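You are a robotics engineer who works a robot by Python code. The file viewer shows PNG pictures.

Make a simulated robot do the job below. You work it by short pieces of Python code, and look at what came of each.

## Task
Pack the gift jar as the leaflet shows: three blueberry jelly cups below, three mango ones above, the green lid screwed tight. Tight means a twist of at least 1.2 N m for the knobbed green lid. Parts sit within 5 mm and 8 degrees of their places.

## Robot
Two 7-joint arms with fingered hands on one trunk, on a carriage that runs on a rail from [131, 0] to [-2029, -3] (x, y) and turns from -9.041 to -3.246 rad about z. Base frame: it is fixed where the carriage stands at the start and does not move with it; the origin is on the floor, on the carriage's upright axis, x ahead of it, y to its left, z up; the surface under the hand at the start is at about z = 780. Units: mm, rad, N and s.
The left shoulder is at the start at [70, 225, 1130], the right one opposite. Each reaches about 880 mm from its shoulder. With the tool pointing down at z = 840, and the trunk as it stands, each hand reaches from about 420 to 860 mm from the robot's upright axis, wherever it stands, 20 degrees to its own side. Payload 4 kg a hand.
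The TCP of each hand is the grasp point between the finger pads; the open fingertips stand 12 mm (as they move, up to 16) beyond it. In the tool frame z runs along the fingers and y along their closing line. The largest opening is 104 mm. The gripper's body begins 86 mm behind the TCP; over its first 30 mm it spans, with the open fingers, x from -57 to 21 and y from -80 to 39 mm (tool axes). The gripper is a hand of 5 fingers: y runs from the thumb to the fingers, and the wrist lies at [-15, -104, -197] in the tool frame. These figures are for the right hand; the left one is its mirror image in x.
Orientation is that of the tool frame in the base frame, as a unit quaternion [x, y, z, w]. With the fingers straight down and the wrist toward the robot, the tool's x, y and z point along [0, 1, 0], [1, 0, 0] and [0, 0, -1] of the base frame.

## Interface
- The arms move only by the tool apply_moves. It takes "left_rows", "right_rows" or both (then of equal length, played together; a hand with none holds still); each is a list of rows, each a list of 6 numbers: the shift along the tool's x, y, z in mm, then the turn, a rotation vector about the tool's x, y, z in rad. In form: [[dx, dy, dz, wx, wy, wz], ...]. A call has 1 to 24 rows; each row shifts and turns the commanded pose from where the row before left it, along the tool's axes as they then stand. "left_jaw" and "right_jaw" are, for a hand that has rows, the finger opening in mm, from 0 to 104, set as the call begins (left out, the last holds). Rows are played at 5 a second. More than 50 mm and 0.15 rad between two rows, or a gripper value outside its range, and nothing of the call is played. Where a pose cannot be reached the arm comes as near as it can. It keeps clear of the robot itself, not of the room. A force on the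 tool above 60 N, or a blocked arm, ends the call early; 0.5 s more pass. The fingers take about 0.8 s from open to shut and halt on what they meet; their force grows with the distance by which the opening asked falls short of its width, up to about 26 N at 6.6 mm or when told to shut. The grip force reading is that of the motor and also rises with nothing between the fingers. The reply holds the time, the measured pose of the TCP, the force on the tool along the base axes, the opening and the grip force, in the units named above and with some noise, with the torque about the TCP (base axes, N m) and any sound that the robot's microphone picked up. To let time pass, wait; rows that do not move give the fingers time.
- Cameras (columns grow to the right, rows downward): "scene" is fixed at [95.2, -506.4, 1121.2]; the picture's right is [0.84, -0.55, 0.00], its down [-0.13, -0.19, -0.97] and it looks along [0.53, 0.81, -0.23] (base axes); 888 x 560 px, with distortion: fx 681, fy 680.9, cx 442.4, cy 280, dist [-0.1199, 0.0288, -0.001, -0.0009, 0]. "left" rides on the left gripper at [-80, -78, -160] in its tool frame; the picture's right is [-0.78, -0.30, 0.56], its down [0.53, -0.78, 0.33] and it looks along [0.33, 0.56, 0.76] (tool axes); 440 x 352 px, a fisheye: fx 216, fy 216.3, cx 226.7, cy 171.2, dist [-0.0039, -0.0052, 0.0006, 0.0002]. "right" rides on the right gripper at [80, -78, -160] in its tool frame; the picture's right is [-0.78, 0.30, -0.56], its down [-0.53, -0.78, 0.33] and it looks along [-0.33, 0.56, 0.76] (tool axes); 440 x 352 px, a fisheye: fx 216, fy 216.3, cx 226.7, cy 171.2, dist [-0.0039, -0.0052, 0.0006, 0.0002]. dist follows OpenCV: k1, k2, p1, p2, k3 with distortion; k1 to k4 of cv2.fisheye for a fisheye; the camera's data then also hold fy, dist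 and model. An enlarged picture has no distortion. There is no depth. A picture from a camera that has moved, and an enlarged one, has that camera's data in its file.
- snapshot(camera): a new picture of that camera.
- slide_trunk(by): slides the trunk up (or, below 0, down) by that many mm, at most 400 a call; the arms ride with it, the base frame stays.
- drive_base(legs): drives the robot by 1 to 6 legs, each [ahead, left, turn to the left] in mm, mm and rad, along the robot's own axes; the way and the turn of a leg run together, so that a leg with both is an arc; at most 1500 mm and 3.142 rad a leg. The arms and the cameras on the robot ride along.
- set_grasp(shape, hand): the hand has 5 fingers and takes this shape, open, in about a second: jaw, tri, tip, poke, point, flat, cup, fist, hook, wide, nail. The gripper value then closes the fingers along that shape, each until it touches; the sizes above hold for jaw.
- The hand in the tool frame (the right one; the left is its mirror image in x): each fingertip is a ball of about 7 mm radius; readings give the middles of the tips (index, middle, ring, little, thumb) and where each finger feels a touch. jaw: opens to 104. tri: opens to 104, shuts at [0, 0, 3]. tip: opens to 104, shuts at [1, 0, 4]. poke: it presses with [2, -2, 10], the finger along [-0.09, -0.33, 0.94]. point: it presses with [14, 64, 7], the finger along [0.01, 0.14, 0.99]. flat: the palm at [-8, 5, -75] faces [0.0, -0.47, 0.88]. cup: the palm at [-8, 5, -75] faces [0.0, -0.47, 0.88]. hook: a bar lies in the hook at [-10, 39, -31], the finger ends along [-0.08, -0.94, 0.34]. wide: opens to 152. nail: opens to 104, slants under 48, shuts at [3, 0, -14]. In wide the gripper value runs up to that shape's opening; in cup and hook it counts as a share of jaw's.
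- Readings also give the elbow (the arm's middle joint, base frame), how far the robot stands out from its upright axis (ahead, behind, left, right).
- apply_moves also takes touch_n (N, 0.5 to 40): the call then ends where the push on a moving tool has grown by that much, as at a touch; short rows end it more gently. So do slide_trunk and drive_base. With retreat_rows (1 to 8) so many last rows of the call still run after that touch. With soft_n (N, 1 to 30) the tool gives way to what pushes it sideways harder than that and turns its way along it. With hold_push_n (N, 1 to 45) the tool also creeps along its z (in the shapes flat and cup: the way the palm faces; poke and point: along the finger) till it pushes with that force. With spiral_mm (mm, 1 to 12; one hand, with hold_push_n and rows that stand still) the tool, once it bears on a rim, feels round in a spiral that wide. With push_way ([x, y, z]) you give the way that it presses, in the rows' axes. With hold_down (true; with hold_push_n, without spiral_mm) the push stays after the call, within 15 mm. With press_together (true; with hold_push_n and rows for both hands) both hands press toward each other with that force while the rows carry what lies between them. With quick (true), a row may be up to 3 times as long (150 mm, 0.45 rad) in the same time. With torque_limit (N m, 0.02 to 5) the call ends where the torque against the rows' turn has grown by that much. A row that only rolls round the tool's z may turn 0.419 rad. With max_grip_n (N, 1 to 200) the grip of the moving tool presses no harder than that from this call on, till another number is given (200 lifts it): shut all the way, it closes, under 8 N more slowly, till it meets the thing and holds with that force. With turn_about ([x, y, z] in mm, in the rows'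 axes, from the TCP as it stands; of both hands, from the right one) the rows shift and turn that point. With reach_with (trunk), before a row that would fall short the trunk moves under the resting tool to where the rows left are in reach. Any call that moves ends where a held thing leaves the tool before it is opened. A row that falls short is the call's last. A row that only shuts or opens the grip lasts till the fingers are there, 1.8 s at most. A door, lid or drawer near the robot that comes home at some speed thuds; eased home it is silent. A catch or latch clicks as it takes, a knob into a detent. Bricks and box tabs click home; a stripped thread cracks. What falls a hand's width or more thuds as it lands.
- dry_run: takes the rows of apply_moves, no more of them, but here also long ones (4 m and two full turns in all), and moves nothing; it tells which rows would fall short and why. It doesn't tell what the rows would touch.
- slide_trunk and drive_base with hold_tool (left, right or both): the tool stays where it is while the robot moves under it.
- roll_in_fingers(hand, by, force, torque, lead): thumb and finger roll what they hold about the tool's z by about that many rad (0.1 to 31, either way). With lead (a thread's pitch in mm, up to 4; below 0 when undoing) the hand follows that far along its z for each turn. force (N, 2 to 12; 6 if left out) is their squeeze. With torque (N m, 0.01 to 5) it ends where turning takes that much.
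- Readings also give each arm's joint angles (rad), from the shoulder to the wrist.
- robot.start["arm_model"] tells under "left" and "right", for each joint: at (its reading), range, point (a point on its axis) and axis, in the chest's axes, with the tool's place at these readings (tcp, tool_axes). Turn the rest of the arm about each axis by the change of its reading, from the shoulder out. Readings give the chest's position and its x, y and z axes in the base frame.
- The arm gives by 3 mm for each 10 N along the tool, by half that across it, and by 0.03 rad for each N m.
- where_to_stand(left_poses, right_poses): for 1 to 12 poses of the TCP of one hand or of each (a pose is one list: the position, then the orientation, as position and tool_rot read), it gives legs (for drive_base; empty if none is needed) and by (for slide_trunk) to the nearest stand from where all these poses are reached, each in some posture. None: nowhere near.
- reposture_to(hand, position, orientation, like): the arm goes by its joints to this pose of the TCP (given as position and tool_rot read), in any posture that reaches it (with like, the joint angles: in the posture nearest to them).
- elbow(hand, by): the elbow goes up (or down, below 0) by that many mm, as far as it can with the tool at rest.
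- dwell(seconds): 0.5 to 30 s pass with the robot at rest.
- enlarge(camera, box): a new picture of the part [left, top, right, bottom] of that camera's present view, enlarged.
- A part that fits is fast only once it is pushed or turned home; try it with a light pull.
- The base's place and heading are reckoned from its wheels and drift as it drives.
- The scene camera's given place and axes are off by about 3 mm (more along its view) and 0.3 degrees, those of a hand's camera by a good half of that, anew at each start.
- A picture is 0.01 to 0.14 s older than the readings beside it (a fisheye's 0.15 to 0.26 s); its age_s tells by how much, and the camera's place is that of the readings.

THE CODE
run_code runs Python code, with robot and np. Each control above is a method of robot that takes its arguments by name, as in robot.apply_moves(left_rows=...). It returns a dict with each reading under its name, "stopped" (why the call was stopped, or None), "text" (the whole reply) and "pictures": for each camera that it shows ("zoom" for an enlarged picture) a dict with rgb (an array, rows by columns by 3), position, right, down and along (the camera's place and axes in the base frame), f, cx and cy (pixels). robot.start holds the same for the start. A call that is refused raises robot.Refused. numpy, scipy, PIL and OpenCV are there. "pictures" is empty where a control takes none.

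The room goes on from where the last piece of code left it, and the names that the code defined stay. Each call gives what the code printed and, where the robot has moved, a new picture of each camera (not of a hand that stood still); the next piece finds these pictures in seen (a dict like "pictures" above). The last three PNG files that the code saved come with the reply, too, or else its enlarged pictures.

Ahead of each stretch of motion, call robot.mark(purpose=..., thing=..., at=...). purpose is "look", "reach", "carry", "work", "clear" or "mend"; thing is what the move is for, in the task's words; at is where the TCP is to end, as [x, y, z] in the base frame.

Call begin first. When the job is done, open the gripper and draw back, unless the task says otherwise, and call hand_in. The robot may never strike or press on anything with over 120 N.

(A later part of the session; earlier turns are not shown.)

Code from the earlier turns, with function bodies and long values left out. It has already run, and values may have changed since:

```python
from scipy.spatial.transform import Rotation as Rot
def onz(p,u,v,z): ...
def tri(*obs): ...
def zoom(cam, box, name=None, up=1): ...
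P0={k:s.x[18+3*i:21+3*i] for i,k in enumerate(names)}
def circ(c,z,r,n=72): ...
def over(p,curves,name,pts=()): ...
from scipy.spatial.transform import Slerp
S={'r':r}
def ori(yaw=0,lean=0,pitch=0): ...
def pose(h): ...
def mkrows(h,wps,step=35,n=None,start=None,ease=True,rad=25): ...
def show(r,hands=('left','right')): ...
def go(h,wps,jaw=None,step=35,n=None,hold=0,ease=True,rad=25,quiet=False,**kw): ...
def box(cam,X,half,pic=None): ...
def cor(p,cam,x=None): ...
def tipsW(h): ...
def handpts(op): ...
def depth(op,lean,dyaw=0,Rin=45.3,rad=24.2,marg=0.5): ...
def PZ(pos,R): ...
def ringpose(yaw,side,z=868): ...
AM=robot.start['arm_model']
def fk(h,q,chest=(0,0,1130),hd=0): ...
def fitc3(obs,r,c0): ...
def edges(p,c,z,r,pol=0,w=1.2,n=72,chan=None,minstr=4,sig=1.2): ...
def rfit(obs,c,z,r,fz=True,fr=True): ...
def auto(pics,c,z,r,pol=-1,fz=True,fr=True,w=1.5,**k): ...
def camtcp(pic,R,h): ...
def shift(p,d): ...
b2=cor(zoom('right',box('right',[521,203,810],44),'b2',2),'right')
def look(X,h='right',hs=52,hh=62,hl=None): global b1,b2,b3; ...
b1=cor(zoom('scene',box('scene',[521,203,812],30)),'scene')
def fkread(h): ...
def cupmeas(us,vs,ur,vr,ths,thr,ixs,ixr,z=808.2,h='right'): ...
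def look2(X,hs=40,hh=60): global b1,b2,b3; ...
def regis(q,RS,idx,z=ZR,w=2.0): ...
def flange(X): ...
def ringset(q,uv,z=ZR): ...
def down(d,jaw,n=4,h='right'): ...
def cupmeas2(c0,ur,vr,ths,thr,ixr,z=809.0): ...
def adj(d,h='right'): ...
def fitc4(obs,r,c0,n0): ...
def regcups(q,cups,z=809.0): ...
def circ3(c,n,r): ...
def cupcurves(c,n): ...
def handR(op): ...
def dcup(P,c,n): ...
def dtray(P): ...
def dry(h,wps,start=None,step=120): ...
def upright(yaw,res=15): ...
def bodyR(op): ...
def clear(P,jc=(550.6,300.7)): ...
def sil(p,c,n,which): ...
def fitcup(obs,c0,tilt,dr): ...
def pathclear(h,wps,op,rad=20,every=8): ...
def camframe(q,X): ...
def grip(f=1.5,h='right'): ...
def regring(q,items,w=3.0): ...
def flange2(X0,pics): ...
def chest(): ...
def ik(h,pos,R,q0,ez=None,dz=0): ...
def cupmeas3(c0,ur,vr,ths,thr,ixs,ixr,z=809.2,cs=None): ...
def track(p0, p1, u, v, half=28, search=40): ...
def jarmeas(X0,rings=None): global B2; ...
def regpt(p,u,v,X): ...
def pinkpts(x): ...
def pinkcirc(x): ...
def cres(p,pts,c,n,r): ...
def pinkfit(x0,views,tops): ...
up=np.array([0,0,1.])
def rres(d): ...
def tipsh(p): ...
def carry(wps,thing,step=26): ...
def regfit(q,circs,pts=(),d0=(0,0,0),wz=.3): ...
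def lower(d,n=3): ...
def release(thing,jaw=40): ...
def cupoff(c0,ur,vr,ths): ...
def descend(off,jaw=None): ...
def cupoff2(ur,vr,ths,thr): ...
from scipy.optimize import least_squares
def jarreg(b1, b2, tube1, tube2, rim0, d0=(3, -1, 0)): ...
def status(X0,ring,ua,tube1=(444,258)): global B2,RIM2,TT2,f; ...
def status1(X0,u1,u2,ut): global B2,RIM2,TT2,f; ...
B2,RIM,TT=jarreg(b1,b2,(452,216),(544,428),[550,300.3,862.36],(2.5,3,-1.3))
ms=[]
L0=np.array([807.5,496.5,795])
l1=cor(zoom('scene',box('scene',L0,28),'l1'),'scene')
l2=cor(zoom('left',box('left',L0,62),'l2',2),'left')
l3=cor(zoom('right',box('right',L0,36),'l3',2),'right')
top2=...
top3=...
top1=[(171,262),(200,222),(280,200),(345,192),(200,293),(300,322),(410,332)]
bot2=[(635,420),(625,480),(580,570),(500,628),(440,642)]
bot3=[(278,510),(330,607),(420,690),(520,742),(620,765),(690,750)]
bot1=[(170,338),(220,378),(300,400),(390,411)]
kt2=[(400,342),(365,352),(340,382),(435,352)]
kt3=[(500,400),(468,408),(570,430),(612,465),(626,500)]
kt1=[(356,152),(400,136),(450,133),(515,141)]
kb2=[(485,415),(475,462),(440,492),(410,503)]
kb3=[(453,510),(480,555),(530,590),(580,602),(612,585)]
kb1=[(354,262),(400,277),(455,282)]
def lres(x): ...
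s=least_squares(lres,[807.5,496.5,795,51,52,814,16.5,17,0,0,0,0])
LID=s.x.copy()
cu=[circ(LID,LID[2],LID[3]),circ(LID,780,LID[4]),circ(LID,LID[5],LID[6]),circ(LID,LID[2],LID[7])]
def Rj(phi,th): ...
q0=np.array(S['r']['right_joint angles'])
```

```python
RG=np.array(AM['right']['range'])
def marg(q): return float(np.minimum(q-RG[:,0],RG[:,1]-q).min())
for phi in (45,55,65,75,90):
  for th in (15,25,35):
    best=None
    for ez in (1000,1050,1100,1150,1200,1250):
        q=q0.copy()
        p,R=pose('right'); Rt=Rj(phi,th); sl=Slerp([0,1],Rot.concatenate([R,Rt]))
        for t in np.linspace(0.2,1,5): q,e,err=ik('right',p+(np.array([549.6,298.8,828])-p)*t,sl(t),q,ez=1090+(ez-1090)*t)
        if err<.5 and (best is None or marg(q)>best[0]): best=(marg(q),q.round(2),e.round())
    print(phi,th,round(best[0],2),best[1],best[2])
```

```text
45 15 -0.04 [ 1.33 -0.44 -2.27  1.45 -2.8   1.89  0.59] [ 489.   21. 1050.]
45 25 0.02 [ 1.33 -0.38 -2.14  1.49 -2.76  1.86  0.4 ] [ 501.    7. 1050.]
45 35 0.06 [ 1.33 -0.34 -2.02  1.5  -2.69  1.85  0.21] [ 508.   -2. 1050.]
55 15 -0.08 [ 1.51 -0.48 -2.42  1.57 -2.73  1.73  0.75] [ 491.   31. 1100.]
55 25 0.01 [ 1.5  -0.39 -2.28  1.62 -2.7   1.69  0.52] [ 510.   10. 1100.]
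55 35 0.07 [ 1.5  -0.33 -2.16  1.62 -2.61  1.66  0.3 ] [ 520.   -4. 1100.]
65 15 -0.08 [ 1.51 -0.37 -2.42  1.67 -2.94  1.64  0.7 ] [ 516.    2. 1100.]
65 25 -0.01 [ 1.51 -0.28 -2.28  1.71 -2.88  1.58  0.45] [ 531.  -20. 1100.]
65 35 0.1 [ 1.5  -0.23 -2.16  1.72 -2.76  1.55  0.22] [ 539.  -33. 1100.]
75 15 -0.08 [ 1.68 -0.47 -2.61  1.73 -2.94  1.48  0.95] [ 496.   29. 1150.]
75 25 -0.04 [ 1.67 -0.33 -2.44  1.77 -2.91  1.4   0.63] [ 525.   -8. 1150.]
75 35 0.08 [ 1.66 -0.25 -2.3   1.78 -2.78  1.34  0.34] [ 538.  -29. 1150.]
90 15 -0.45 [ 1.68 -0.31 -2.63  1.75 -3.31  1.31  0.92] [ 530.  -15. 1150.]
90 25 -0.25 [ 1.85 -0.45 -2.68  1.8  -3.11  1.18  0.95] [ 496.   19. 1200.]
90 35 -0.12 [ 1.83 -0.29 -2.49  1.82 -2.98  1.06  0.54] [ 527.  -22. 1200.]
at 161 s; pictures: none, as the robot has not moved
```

```python
J=np.array([549.6,298.8,0])
p,R=pose('right')
def holdpath(phi,th,z):
    Rt=Rj(phi,th); h=np.array([np.cos(np.radians(phi)),np.sin(np.radians(phi)),0]); G=J+[0,0,z]
    sl=Slerp([0,1],Rot.concatenate([R,Rt]))
    return [([p[0],p[1],905],R),(G-h*95+[0,0,70],sl(.5)),(G-h*105+[0,0,18],Rt),(G,Rt)]
for phi,th,z in ((45,20,825),(55,20,825),(55,25,822),(65,25,822),(45,30,819),(55,30,819),(65,30,819),(35,20,825),(25,20,825)):
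    print(phi,th,end=' '); t=dry('right',holdpath(phi,th,z))
```

```text
45 20 6 rows: right hand would fall short: row 5, 6 (row 5: the arm would meet the robot's body; short by 20.0 mm and 0.262 rad; the last pose is in reach with the trunk moved by -50.0 mm; with reach_with the robot looks for a place from which the rows are in reach)
right 
55 20 6 rows: every row is in reach
right 
55 25 6 rows: every row is in reach
right 
65 25 6 rows: every row is in reach
right 
45 30 6 rows: right hand would fall short: row 5 (row 5: the arm would meet the robot's body; short by 10.0 mm and 0.122 rad; another posture of the arm reaches the last pose; with reach_with the robot looks for a place from which the rows are in reach)
right 
55 30 6 rows: every row is in reach
right 
65 30 6 rows: every row is in reach
right 
35 20 6 rows: right hand would fall short: row 4, 5, 6 (row 4: the arm would meet the robot's body; short by 15.0 mm and 0.209 rad; no clear posture reaches the last pose from here; it does with the tool turned by [0.07, 0.052, 0.244] rad about the base axes; with reach_with the robot looks for a place from which the rows are in reach)
right 
25 20 6 rows: right hand would fall short: row 3, 4, 5, 6 (row 3: the arm would meet the robot's body; short by 8.0 mm and 0.07 rad; no clear posture reaches the last pose from here; it does with the tool turned by [0.157, 0.07, 0.489] rad about the base axes; with reach_with the robot looks for a place from which the rows are in reach)
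right
at 161 s; pictures: scene
```

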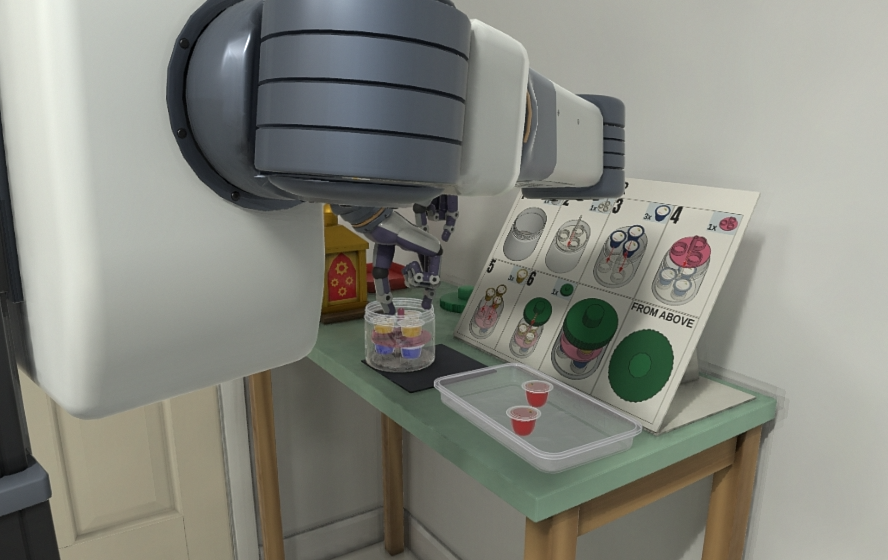

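```python
print(chest())
for dz in (0,-40,-80):
  for phi,th in ((55,20),(60,25),(65,25),(60,30)):
    best=None
    for ez in (975,1000,1025,1050,1075,1100,1125):
        q=q0.copy(); Rt=Rj(phi,th); sl=Slerp([0,1],Rot.concatenate([R,Rt]))
        for t in np.linspace(0.25,1,4): q,e,err=ik('right',p+(np.array([549.6,298.8,822])-p)*t,sl(t),q,ez=1090+(ez-1090)*t,dz=dz*t)
        if err<.5 and (best is None or marg(q)>best[0]): best=(marg(q),q.round(2),e.round())
    print(dz,phi,th,round(best[0],2),best[1],best[2])
ql=np.array(S['r']['left_joint angles']); print(ql)
for dz in (0,-40,-80):
    print('dz',dz)
    for ez in (920,960): q,e,err=ik('left',np.array([808,496,811.5]),ori(20,0,0),ql,ez=ez,dz=dz); print(' lid',q.round(2),e.round(),round(err,1))
    for sg,ys in ((1,(0,30,60,90)),(-1,(-30,-60,-90,-120,-150,-180,-210))):
        q=ql.copy()
        for yaw in ys:
            best=None
            for ez in (900,950,1000,1050,1100,1150):
                q2,e,err=ik('left',np.array([549.6,298.8,882]),ori(yaw,0,0),q,ez=ez,dz=dz)
                m=min(marg(q2),.15)-ez*1e-5
                if err<.5 and (best is None or m>best[0]): best=(m,q2,e)
            q=best[1]; print('  ',yaw,round(marg(q),2),q.round(2),best[2].round())
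```

```text
(array([ 123.8,    0.6, 1133.9]), array([[ 0.97, -0.24, -0.  ],
       [ 0.24,  0.97,  0.  ],
       [ 0.  , -0.  ,  1.  ]]))
0 55 20 0.03 [ 1.42 -0.37 -2.3   1.58 -2.82  1.74  0.55] [ 509.    5. 1075.]
0 60 25 0.05 [ 1.5  -0.35 -2.3   1.65 -2.78  1.63  0.51] [ 518.   -1. 1100.]
0 65 25 0.03 [ 1.59 -0.37 -2.38  1.7  -2.78  1.54  0.59] [ 516.    5. 1125.]
0 60 30 0.08 [ 1.5  -0.32 -2.24  1.66 -2.73  1.61  0.39] [ 524.   -9. 1100.]
-40 55 20 0.03 [ 1.47 -0.32 -2.19  1.67 -2.83  1.79  0.47] [ 522.   -8. 1050.]
-40 60 25 0.08 [ 1.55 -0.29 -2.19  1.74 -2.78  1.68  0.42] [ 530.  -16. 1075.]
-40 65 25 0.08 [ 1.63 -0.3  -2.26  1.78 -2.78  1.58  0.49] [ 530.  -15. 1100.]
-40 60 30 0.14 [ 1.54 -0.27 -2.13  1.74 -2.72  1.66  0.31] [ 534.  -22. 1075.]
-80 55 20 0.08 [ 1.59 -0.32 -2.14  1.75 -2.73  1.79  0.48] [ 524.   -6. 1050.]
-80 60 25 0.11 [ 1.67 -0.29 -2.14  1.8  -2.68  1.67  0.43] [ 530.  -16. 1075.]
-80 65 25 0.11 [ 1.75 -0.29 -2.21  1.85 -2.69  1.57  0.49] [ 527.  -17. 1100.]
-80 60 30 0.16 [ 1.59 -0.22 -2.03  1.8  -2.7   1.7   0.23] [ 542.  -34. 1050.]
[ 0.88  0.6  -0.43  1.55  0.68 -1.52  0.29]
dz 0
 lid [ 0.95  0.13  0.09  0.84  0.03 -1.13 -0.05] [406. 348. 955.] 5.9
 lid [ 0.99  0.13  0.09  0.78  0.03 -1.12 -0.05] [411. 351. 965.] 0.9
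   0 0.26 [ 0.48  0.67 -0.43  2.25  0.63 -1.66  0.53] [228. 467. 900.]
   30 0.23 [ 0.94  0.83 -1.06  2.26  0.6  -1.78  1.4 ] [ 277.  517. 1000.]
   60 0.24 [ 1.65  0.71 -1.84  2.15  1.   -1.77  2.26] [ 353.  500. 1150.]
   90 0.07 [ 1.64  0.57 -1.82  1.96  1.27 -1.94  2.69] [ 386.  469. 1150.]
   -30 0.39 [ 0.46  0.67 -0.3   2.13  1.   -1.56 -0.05] [222. 469. 900.]
   -60 0.31 [ 0.54  0.6  -0.26  1.93  1.28 -1.7  -0.6 ] [251. 456. 900.]
   -90 0.27 [ 0.76  0.68 -0.54  1.72  1.59 -1.74 -1.04] [282. 484. 950.]
   -120 0.32 [ 1.21  0.77 -1.2   1.54  1.96 -1.69 -1.55] [ 322.  510. 1050.]
   -150 0.19 [ 1.45  0.66 -1.54  1.44  2.06 -1.81 -2.01] [ 365.  488. 1100.]
   -180 0.15 [ 1.64  0.53 -1.85  1.45  2.06 -1.86 -2.47] [ 395.  459. 1150.]
   -210 0.05 [ 1.64  0.49 -1.83  1.56  1.83 -1.96 -2.83] [ 405.  448. 1150.]
dz -40
 lid [ 1.01  0.14  0.08  0.85  0.03 -1.22 -0.05] [415. 352. 932.] 2.1
 lid [ 1.08  0.38 -0.54  0.83  0.53 -1.14  0.23] [393. 419. 960.] 0.0
   0 0.25 [ 0.65  0.75 -0.51  2.27  0.76 -1.69  0.64] [249. 493. 900.]
   30 0.2 [ 1.12  0.86 -1.12  2.27  0.75 -1.8   1.45] [ 291.  526. 1000.]
   60 0.25 [ 1.8   0.7  -1.88  2.16  1.13 -1.75  2.25] [ 349.  498. 1150.]
   90 0.08 [ 1.78  0.57 -1.86  1.97  1.39 -1.93  2.68] [ 382.  467. 1150.]
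   -30 0.37 [ 0.61  0.77 -0.39  2.14  1.11 -1.55  0.06] [237. 498. 900.]
   -60 0.36 [ 0.67  0.71 -0.37  1.94  1.41 -1.65 -0.5 ] [261. 488. 900.]
   -90 0.31 [ 0.91  0.76 -0.66  1.73  1.72 -1.69 -0.98] [289. 505. 950.]
   -120 0.18 [ 1.17  0.73 -1.01  1.56  1.93 -1.82 -1.46] [ 329.  502. 1000.]
   -150 0.2 [ 1.6   0.66 -1.66  1.46  2.18 -1.8  -2.01] [ 366.  489. 1100.]
   -180 0.15 [ 1.78  0.52 -1.94  1.46  2.17 -1.86 -2.49] [ 393.  455. 1150.]
   -210 0.05 [ 1.77  0.48 -1.9   1.58  1.94 -1.96 -2.85] [ 402.  445. 1150.]
dz -80
 lid [ 1.09  0.3  -0.29  0.87  0.34 -1.27  0.13] [406. 399. 920.] 0.0
 lid [ 1.22  0.49 -0.84  0.87  0.76 -1.15  0.34] [389. 447. 960.] 0.0
   0 0.25 [ 0.82  0.8  -0.58  2.26  0.89 -1.72  0.72] [267. 511. 900.]
   30 0.19 [ 1.3   0.87 -1.18  2.27  0.89 -1.82  1.48] [ 300.  531. 1000.]
   60 0.28 [ 1.95  0.69 -1.92  2.16  1.25 -1.73  2.22] [ 340.  493. 1150.]
   90 0.1 [ 1.92  0.56 -1.9   1.97  1.5  -1.91  2.65] [ 374.  463. 1150.]
   -30 0.38 [ 0.77  0.85 -0.48  2.14  1.22 -1.54  0.14] [250. 518. 900.]
   -60 0.4 [ 0.82  0.79 -0.47  1.94  1.52 -1.61 -0.43] [270. 510. 900.]
   -90 0.35 [ 1.07  0.82 -0.79  1.73  1.84 -1.66 -0.95] [295. 520. 950.]
   -120 0.21 [ 1.33  0.76 -1.13  1.55  2.05 -1.8  -1.44] [ 332.  511. 1000.]
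   -150 0.2 [ 1.75  0.65 -1.77  1.45  2.3  -1.8  -2.03] [ 364.  487. 1100.]
   -180 0.15 [ 1.92  0.5  -2.04  1.46  2.28 -1.86 -2.52] [ 388.  447. 1150.]
   -210 0.05 [ 1.91  0.46 -1.98  1.57  2.04 -1.96 -2.88] [ 396.  438. 1150.]
at 161 s; pictures: none, as the robot has not moved
```

```python
RJ=Rj(59,23); G=np.array([548.0,298.0,824.]); zt=RJ.apply([0,0,1])
p,R=pose('right'); p1=p+R.apply([0.6,-0.9,-4])
sl=Slerp([0,1],Rot.concatenate([R,RJ]))
PRE=G-zt*95
wps=[([p1[0],p1[1],898],R),(np.array([522,243,905]),sl(.45)),(PRE,RJ)]
t=dry('right',wps+[(G,RJ)]); print(PRE,pathclear('right',wps,40),len(mkrows('right',wps,step=40,start=(p1,R),rad=15)))
```

```text
6 rows: every row is in reach
right 
[502.96 223.04 861.12] {'jar': (0.0, 0.0), 'table': (52.5, 0.99), 'tray': (30.0, 0.99), 'leaflet': (99.0, 0.0)} 12
at 161 s; pictures: scene
```

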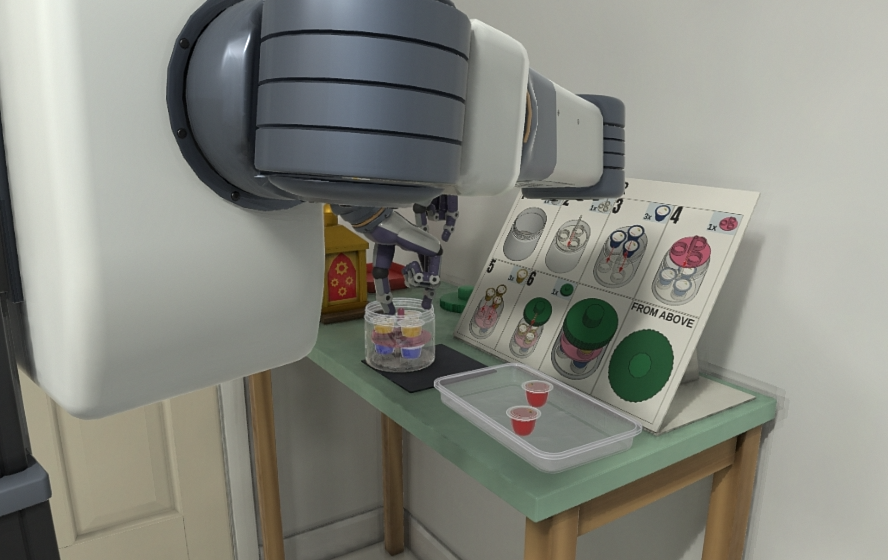

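```python
robot.mark(purpose='reach',thing='gift jar',at=[float(v) for v in G])
rows=[[0.6,-0.9,-4,0,0,0]]+mkrows('right',wps,step=36,start=(p1,R),rad=15)
r=robot.apply_moves(right_rows=rows); S['r']=r; show(r,('right',))
if not r['stopped']:
    r=robot.set_grasp(shape='wide',hand='right'); S['r']=r; show(r,('right',)); print(r['right_fingertips'])
b1=cor(zoom('scene',box('scene',[520,250,850],95),'b1'),'scene')
b3=cor(zoom('left',[355,230,440,352],'b3',2),'left')
```

```text
t 164.4 stopped None
right [503.8, 224.2, 861.0] [0.725, 0.411, 0.48, -0.274] F [-0.2, -0.3, -0.6] M [-0.03, -0.04, -0.01] gap 38.1 grip 0.2
   tips [-0.5, 26.6, 3.4] [0.0, -27.6, 2.9] q [1.501, -0.218, -2.231, 2.018, -2.861, 1.936, 0.532] elbow [541.7, -39.8, 1089.9]
   right joints allow a turn about the tool's z of [5.061, -0.175]
t 165.3 stopped None
right [502.5, 224.5, 860.3] [0.725, 0.412, 0.479, -0.274] F [-0.8, -0.3, -0.1] M [-0.03, 0.0, 0.03] gap 149.1 grip 0.0
   tips [4.6, 79.1, -12.1] [-1.0, -83.0, -14.1] q [1.501, -0.218, -2.231, 2.021, -2.859, 1.936, 0.531] elbow [541.2, -38.2, 1091.3]
[[4.6, 79.1, -12.1], [-11.3, 77.4, -10.6], [-29.1, 77.9, -12.6], [-46.9, 70.3, -28.9], [-1.0, -83.0, -14.1]]
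at 165 s; pictures: scene, right, b1.png, b3.png
```

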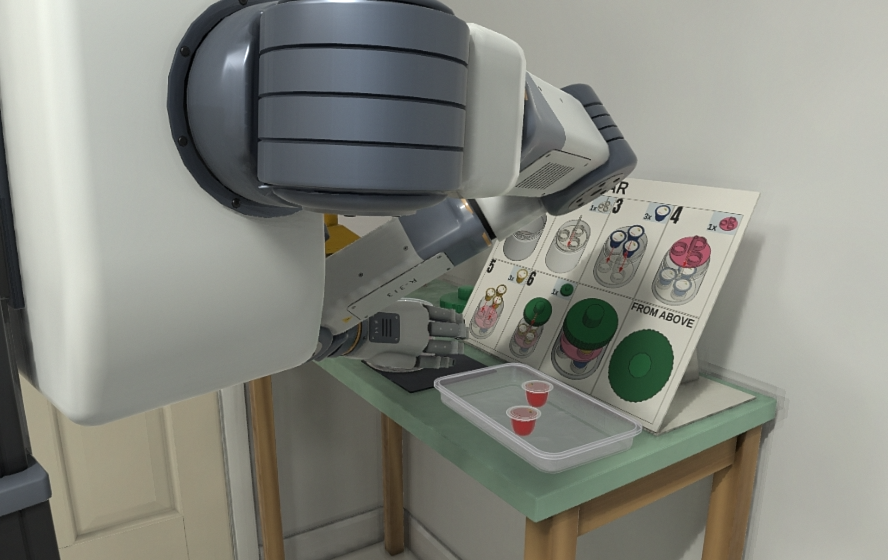

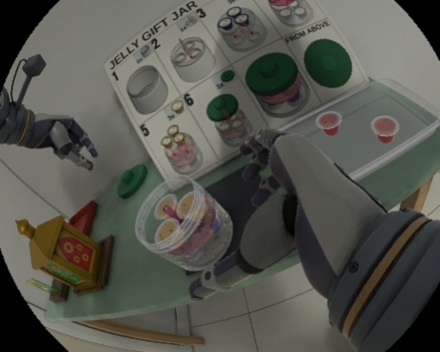

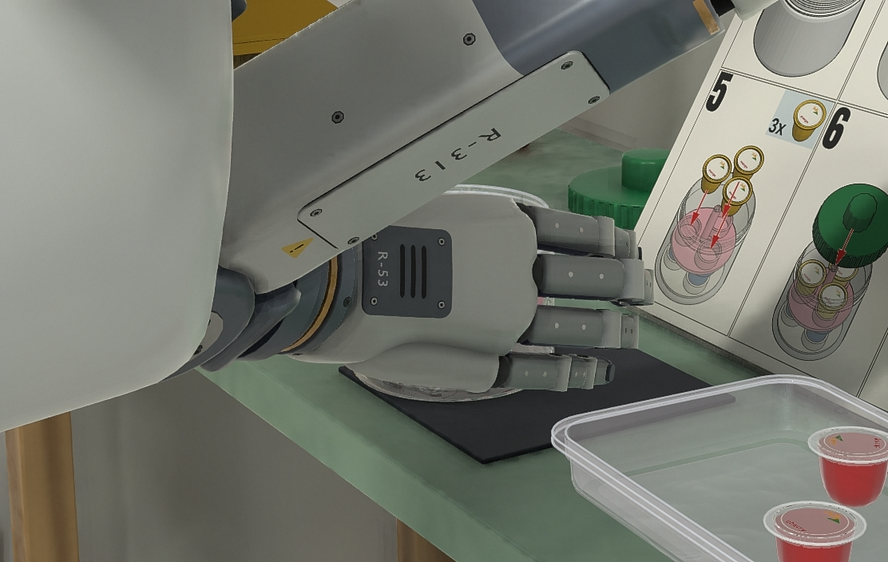

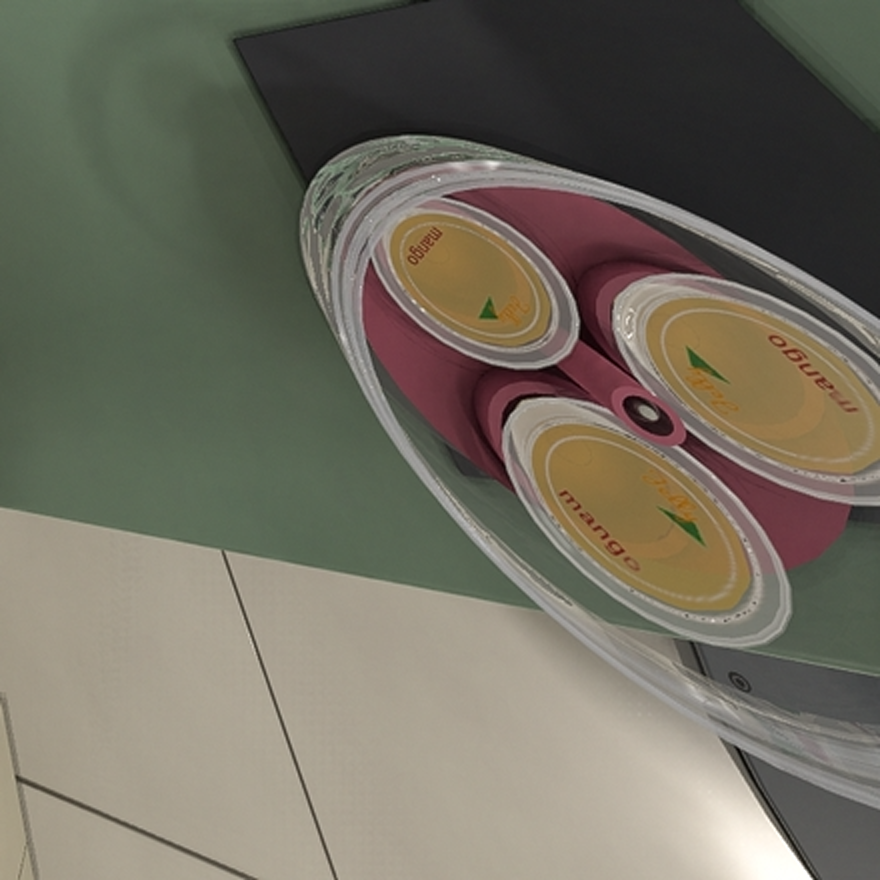

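```python
b2=cor(zoom('right',box('right',[549.6,298.8,835],66),'b2',2),'right')
```

```text
at 165 s; pictures: b2.png
```

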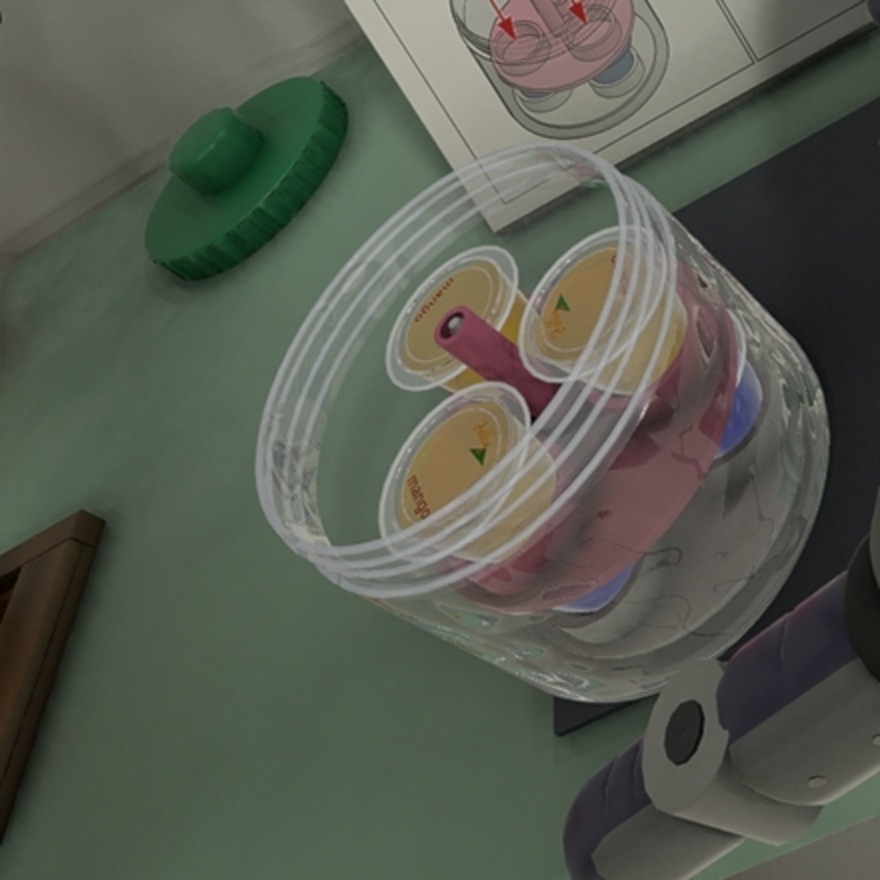

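```python
outer=[(540,143),(480,158),(400,213),(320,305),(270,400),(255,470),(270,520),(590,155),(615,185)]
s=least_squares(lambda c:cres(b2,outer,c,up,47.63),[549.6,298.8,862.4]); print(s.x,np.round(s.fun,2))
print(onz(b2,556,734,781.5),P0['m1'],onz(b2,497,232,784.5),P0['lc'],onz(b2,452,326,859.2))
over(b2,[circ(s.x,s.x[2],47.63),circ(s.x,s.x[2],45.6),circ(s.x,s.x[2]-80.9,47),circ(s.x,s.x[2]-75,50)],'o2')
```

```text
[549.26 297.44 861.73] [ 0.16  0.4  -0.18 -0.51 -0.12  0.42 -0.09 -0.05 -0.14]
[501.72 329.15 781.5 ] [502.52 329.13 781.92] [675.   349.72 784.5 ] [676.33 351.91 784.53] [549.83 295.39 859.2 ]
at 165 s; pictures: o2.png
```

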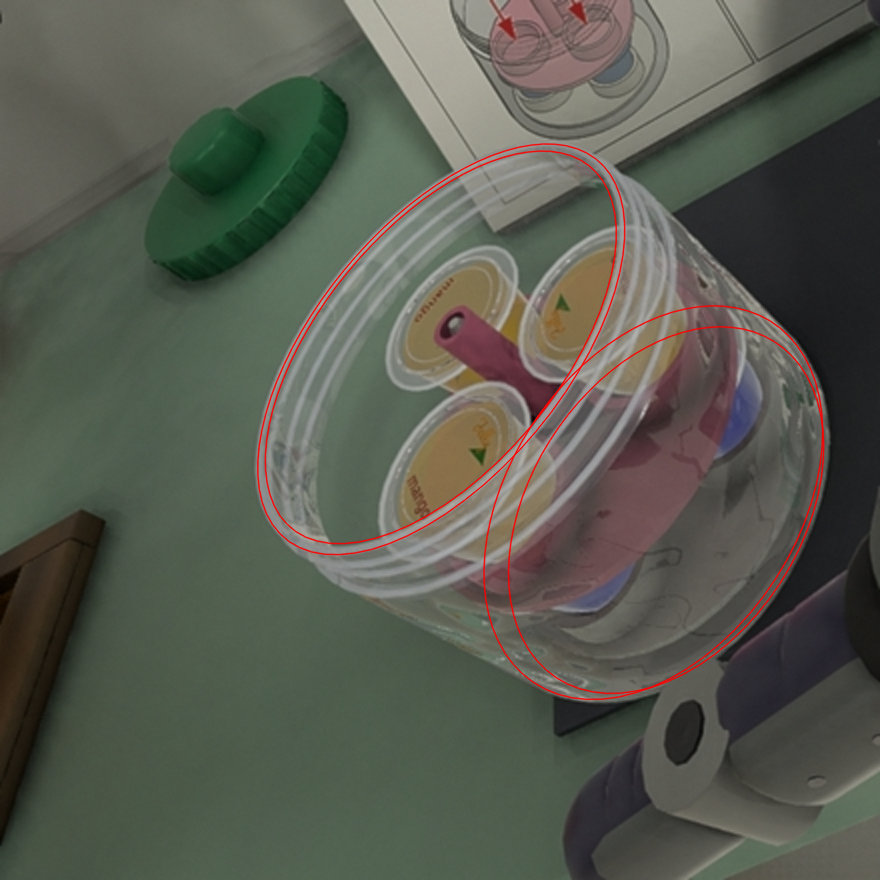

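```python
G=np.array([551.3,298.3,825.3])
t=dry('right',[(G,RJ)])
r=go('right',[(G,RJ)],jaw=128,step=20,hold=3)
print(r['right_fingertips'])
b1=cor(zoom('scene',box('scene',[545,275,835],70),'b1'),'scene')
b2=cor(zoom('right',box('right',[549.6,298.8,835],105),'b2',2),'right')
b3=cor(zoom('left',[330,210,440,352],'b3',2),'left')
```

```text
1 rows: every row is in reach
right 
t 167.5 stopped None
right [551.9, 296.5, 824.7] [0.727, 0.408, 0.48, -0.272] F [0.6, 0.9, 0.8] M [0.01, 0.02, 0.01] gap 127.8 grip 0.0
   tips [5.7, 71.3, -6.3] [-0.1, -72.1, -4.9] q [1.443, -0.302, -2.243, 1.655, -2.864, 1.688, 0.459] elbow [521.9, -15.1, 1075.2]
   left_mean force [-0.19, 0.08, -0.16]
   right_mean force [-0.01, 0.07, -0.12]
   right joints allow a turn about the tool's z of [4.538, 0.0]
[[5.7, 71.3, -6.3], [-11.3, 71.7, -2.9], [-28.2, 70.3, -7.0], [-43.7, 68.7, -28.2], [-0.1, -72.1, -4.9]]
at 168 s; pictures: scene, right, b1.png, b2.png, b3.png
```

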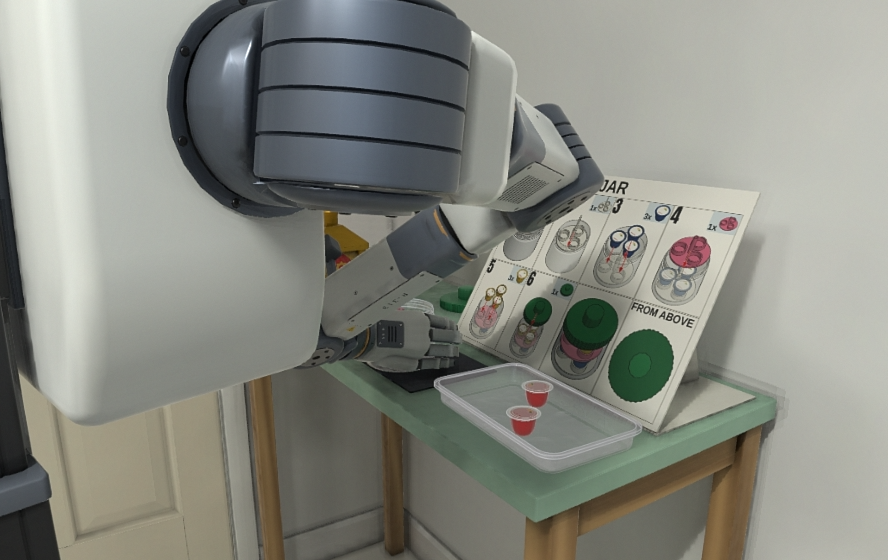

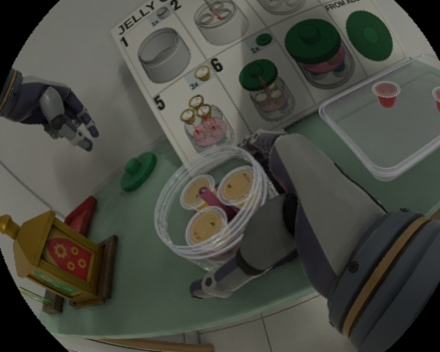

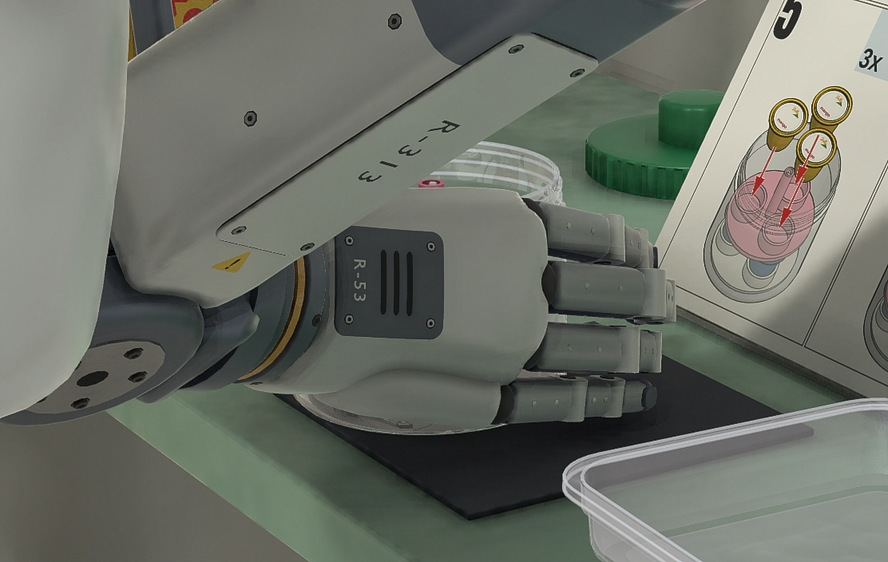

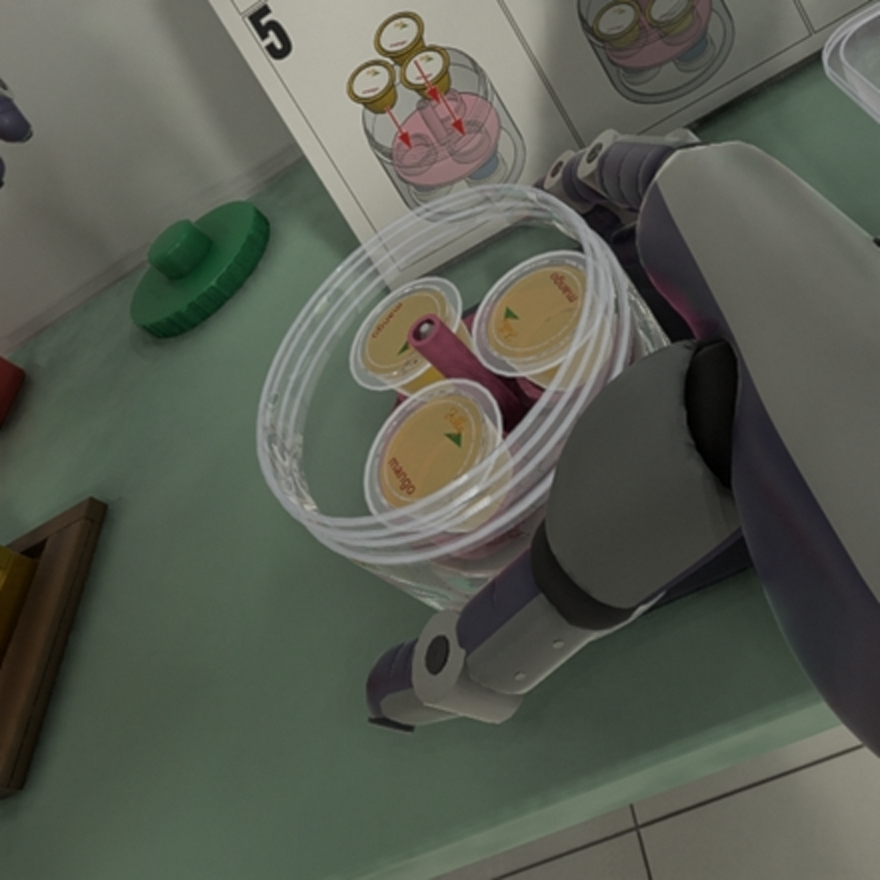

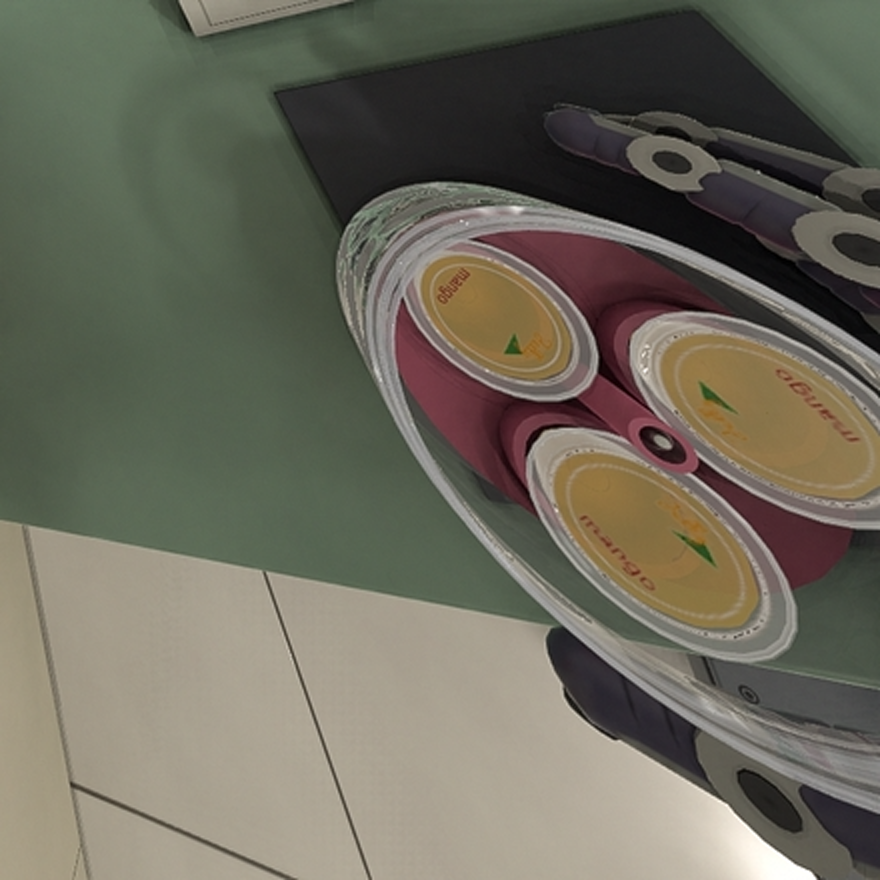

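```python
def jarpose(pts=None,c0=None,name='b2'):
    global b2
    b2=cor(zoom('right',[140,130,300,290],name,2),'right')
    x=np.array(list(c0)+[0,0.]) if len(c0)==3 else np.array(c0,float)
    for w in (2.5,1.5,1.0):
        e2=edges(b2,x,x[2],47.63,-1,w,minstr=12); cam=np.array(b2['position'])[:2]-x[:2]
        e3=edges(b2,x,x[2],45.6,1,min(w,1.2),minstr=12)
        def ang(e): v=onz(b2,*e,x[2])[:2]-x[:2]; return v@cam/np.linalg.norm(v)/np.linalg.norm(cam)
        e2=[e for e in e2 if ang(e)<0.15]; e3=[e for e in e3 if ang(e)>0.3]
        def res(x):
            n=np.array([x[3]/57.3,x[4]/57.3,1]); n/=np.linalg.norm(n)
            return cres(b2,e2,x[:3],n,47.63)+cres(b2,e3,x[:3],n,45.6)
        s=least_squares(res,x,loss='soft_l1',f_scale=.2); x=s.x
    print('jar',x,len(e2),len(e3),np.sqrt(np.mean(s.fun**2)).round(2))
    Rm=Rot.from_rotvec([-x[4]/57.3,x[3]/57.3,0]); a=np.linspace(0,2*np.pi,73); U=Rm.apply(np.stack([np.cos(a),np.sin(a),0*a],1))
    over(b2,[x[:3]+47.63*U,x[:3]+45.6*U],name); return x
JP0=jarpose(c0=[549.5,297,861.7],name='j0')
robot.mark(purpose='work',thing='gift jar',at=[float(v) for v in G])
r=robot.apply_moves(right_rows=[[0]*6]*3,right_jaw=0,max_grip_n=7); S['r']=r; show(r,('right',)); print(r['right_fingertips'])
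JP1=jarpose(c0=JP0)
```

```text
jar [547.76 297.13 863.93  -0.36  -0.2 ] 37 29 0.2
t 169.3 stopped None
right [552.4, 296.2, 824.7] [0.727, 0.408, 0.481, -0.272] F [0.5, -1.0, 0.8] M [-0.05, -0.04, 0.0] gap 109.9 grip 7.0
   tips [5.8, 59.4, 2.6] [-0.2, -67.9, -4.5] q [1.443, -0.302, -2.243, 1.655, -2.864, 1.688, 0.459] elbow [524.4, -13.3, 1076.0]
   left_mean force [-0.04, 0.08, -0.19]
   right_mean force [0.18, -0.13, 0.08]
   right_touch [None, None, [-26.9, 42.6, 0.7], None, [3.1, -36.1, -46.9]]
   right joints allow a turn about the tool's z of [4.538, 0.0]
[[5.8, 59.4, 2.6], [-11.2, 50.1, 3.5], [-26.4, 47.7, 0.6], [-43.2, 52.0, -16.5], [-0.2, -67.9, -4.5]]
jar [547.4  297.47 863.73  -0.32  -0.15] 37 28 0.19
at 169 s; pictures: scene, right, j0.png, b2.png
```

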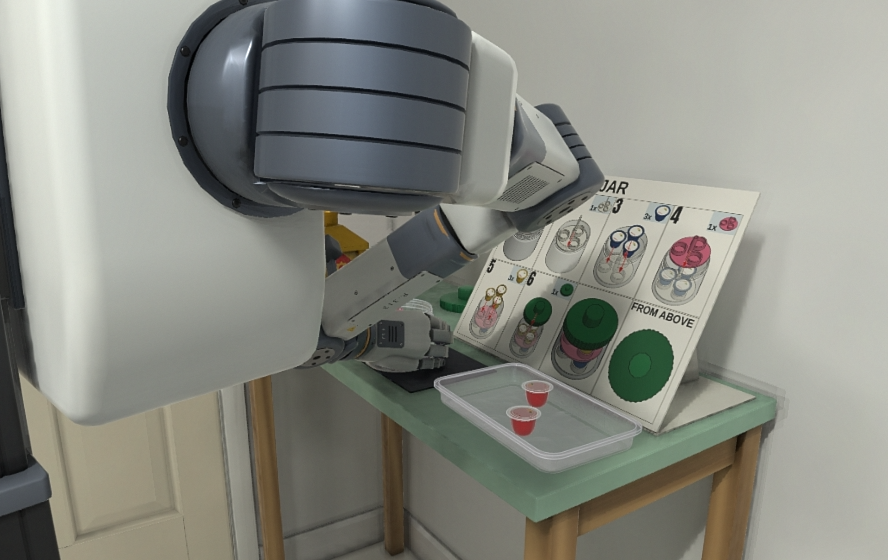

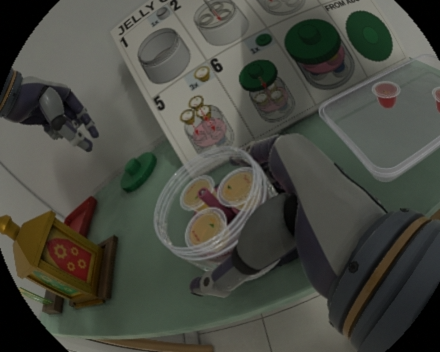

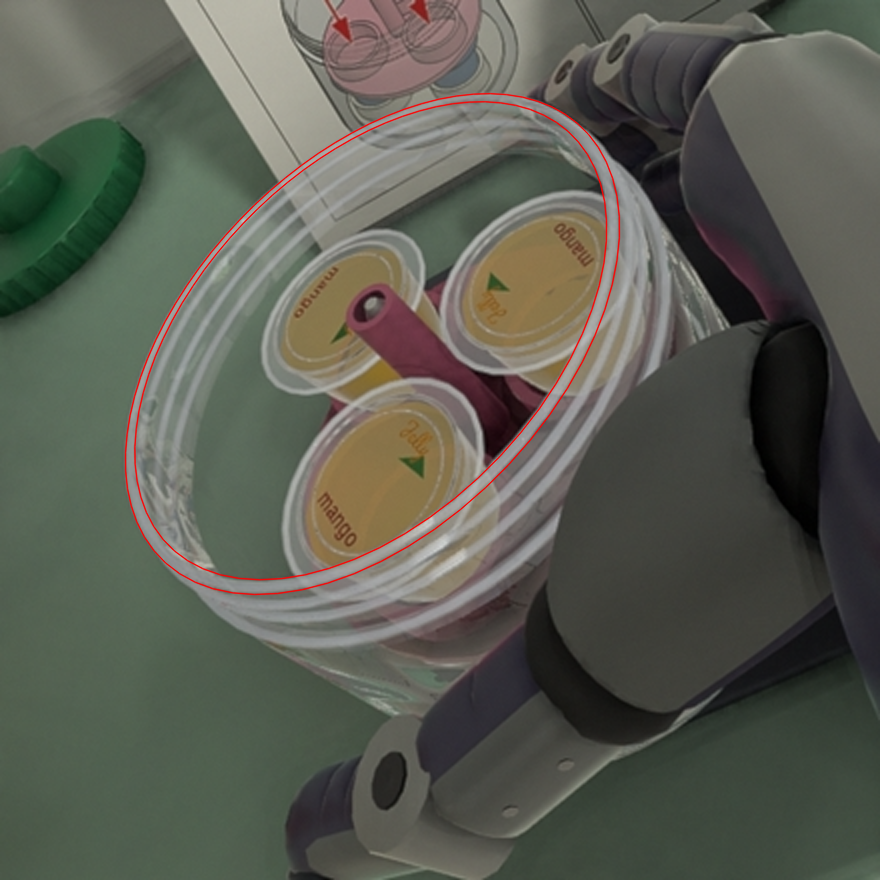

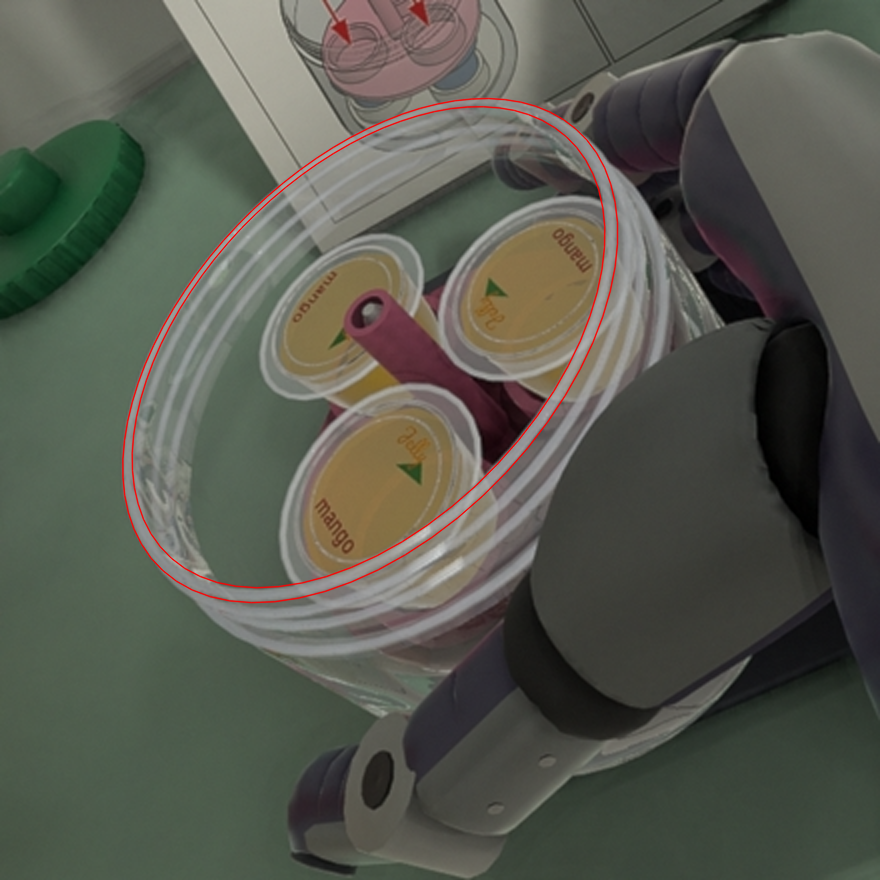

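```python
p,R=pose('right'); h=np.array([np.cos(np.radians(59)),np.sin(np.radians(59)),0]); yt=R.apply([0,1,0])
d=-6.0*yt-5.0*h
robot.mark(purpose='mend',thing='gift jar',at=[float(v) for v in p+d])
dl=R.inv().apply(d)
rows=[[0.]*6]+[[float(v*w) for v in dl]+[0,0,0] for w in (.35,.4,.25)]+[[0.]*6]*2
r=robot.apply_moves(right_rows=rows,right_jaw=124); S['r']=r; show(r,('right',)); print(r['right_fingertips'])
JP1=jarpose(c0=JP1,name='j0')
p,R=pose('right'); print('axis from tcp',(JP1[:3]-p)@yt,(JP1[:3]-p)@h)
```

```text
t 175.4 stopped None
right [544.8, 296.0, 824.4] [0.727, 0.408, 0.481, -0.272] F [-0.2, -0.3, -0.2] M [0.0, 0.02, -0.01] gap 118.4 grip 0.1
   tips [6.4, 67.8, -2.5] [-0.2, -67.9, -4.5] q [1.438, -0.307, -2.243, 1.67, -2.862, 1.71, 0.464] elbow [524.4, -11.2, 1074.3]
   left_mean force [-0.06, -0.15, -0.02]
   right_mean force [0.27, 0.09, -0.12]
   right joints allow a turn about the tool's z of [4.538, 0.0]
[[6.4, 67.8, -2.5], [-11.0, 69.0, -1.9], [-28.3, 70.1, -5.3], [-43.3, 64.3, -24.3], [-0.2, -67.9, -4.5]]
jar [546.84 299.31 864.32  -0.33  -0.14] 35 27 0.23
axis from tcp -0.0994382112710948 3.8862838946915086
at 175 s; pictures: scene, right, j0.png
```

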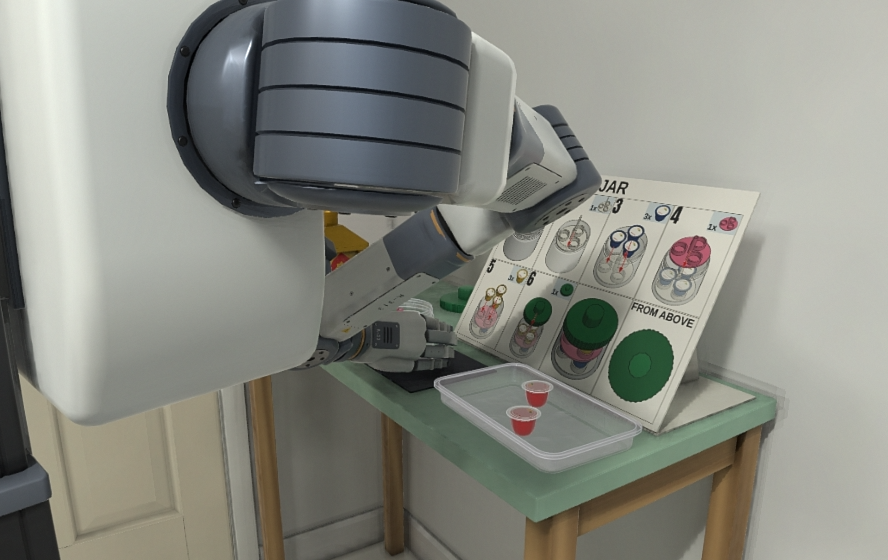

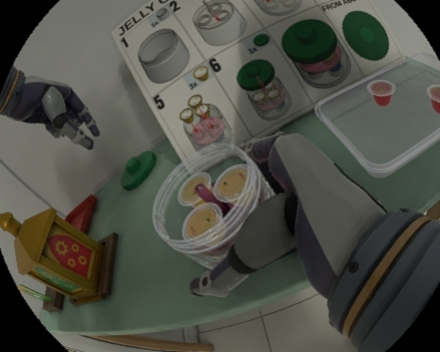

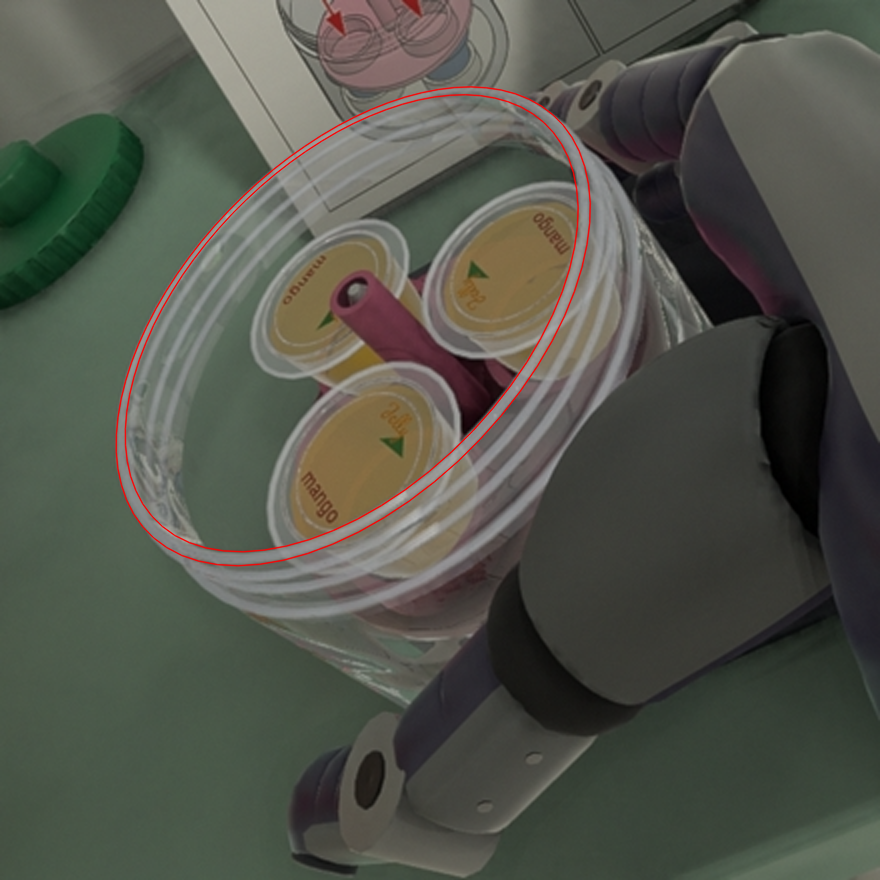

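```python
robot.mark(purpose='work',thing='gift jar',at=[float(v) for v in p])
r=robot.apply_moves(right_rows=[[0]*6]*3,right_jaw=0,max_grip_n=7); S['r']=r; show(r,('right',)); print(r['right_fingertips'])
JP2=jarpose(c0=JP1)
p,R=pose('right'); print('axis from tcp',(JP2[:3]-p)@yt,(JP2[:3]-p)@h)
```

```text
t 177.0 stopped None
right [544.8, 296.0, 824.4] [0.727, 0.409, 0.48, -0.273] F [-0.5, -0.6, -0.3] M [0.01, -0.02, -0.03] gap 98.4 grip 7.2
   tips [5.7, 58.4, 3.0] [-0.5, -63.4, -0.1] q [1.44, -0.309, -2.243, 1.669, -2.862, 1.71, 0.463] elbow [524.4, -11.2, 1074.3]
   left_mean force [-0.03, -0.03, 0.06]
   right_mean force [-0.35, -0.06, 0.11]
   right_touch [[8.0, 42.8, -19.9], [-10.2, 46.8, 5.5], [-27.1, 45.2, 1.6], None, [2.1, -46.9, -19.3]]
   right joints allow a turn about the tool's z of [4.538, 0.0]
[[5.7, 58.4, 3.0], [-11.1, 53.0, 4.3], [-27.1, 51.1, -0.4], [-43.5, 46.2, -14.6], [-0.5, -63.4, -0.1]]
jar [543.78 299.29 867.63   0.54   0.27] 27 15 0.32
axis from tcp -2.707451508699784 2.2983867499994624
at 177 s; pictures: scene, right, b2.png
```

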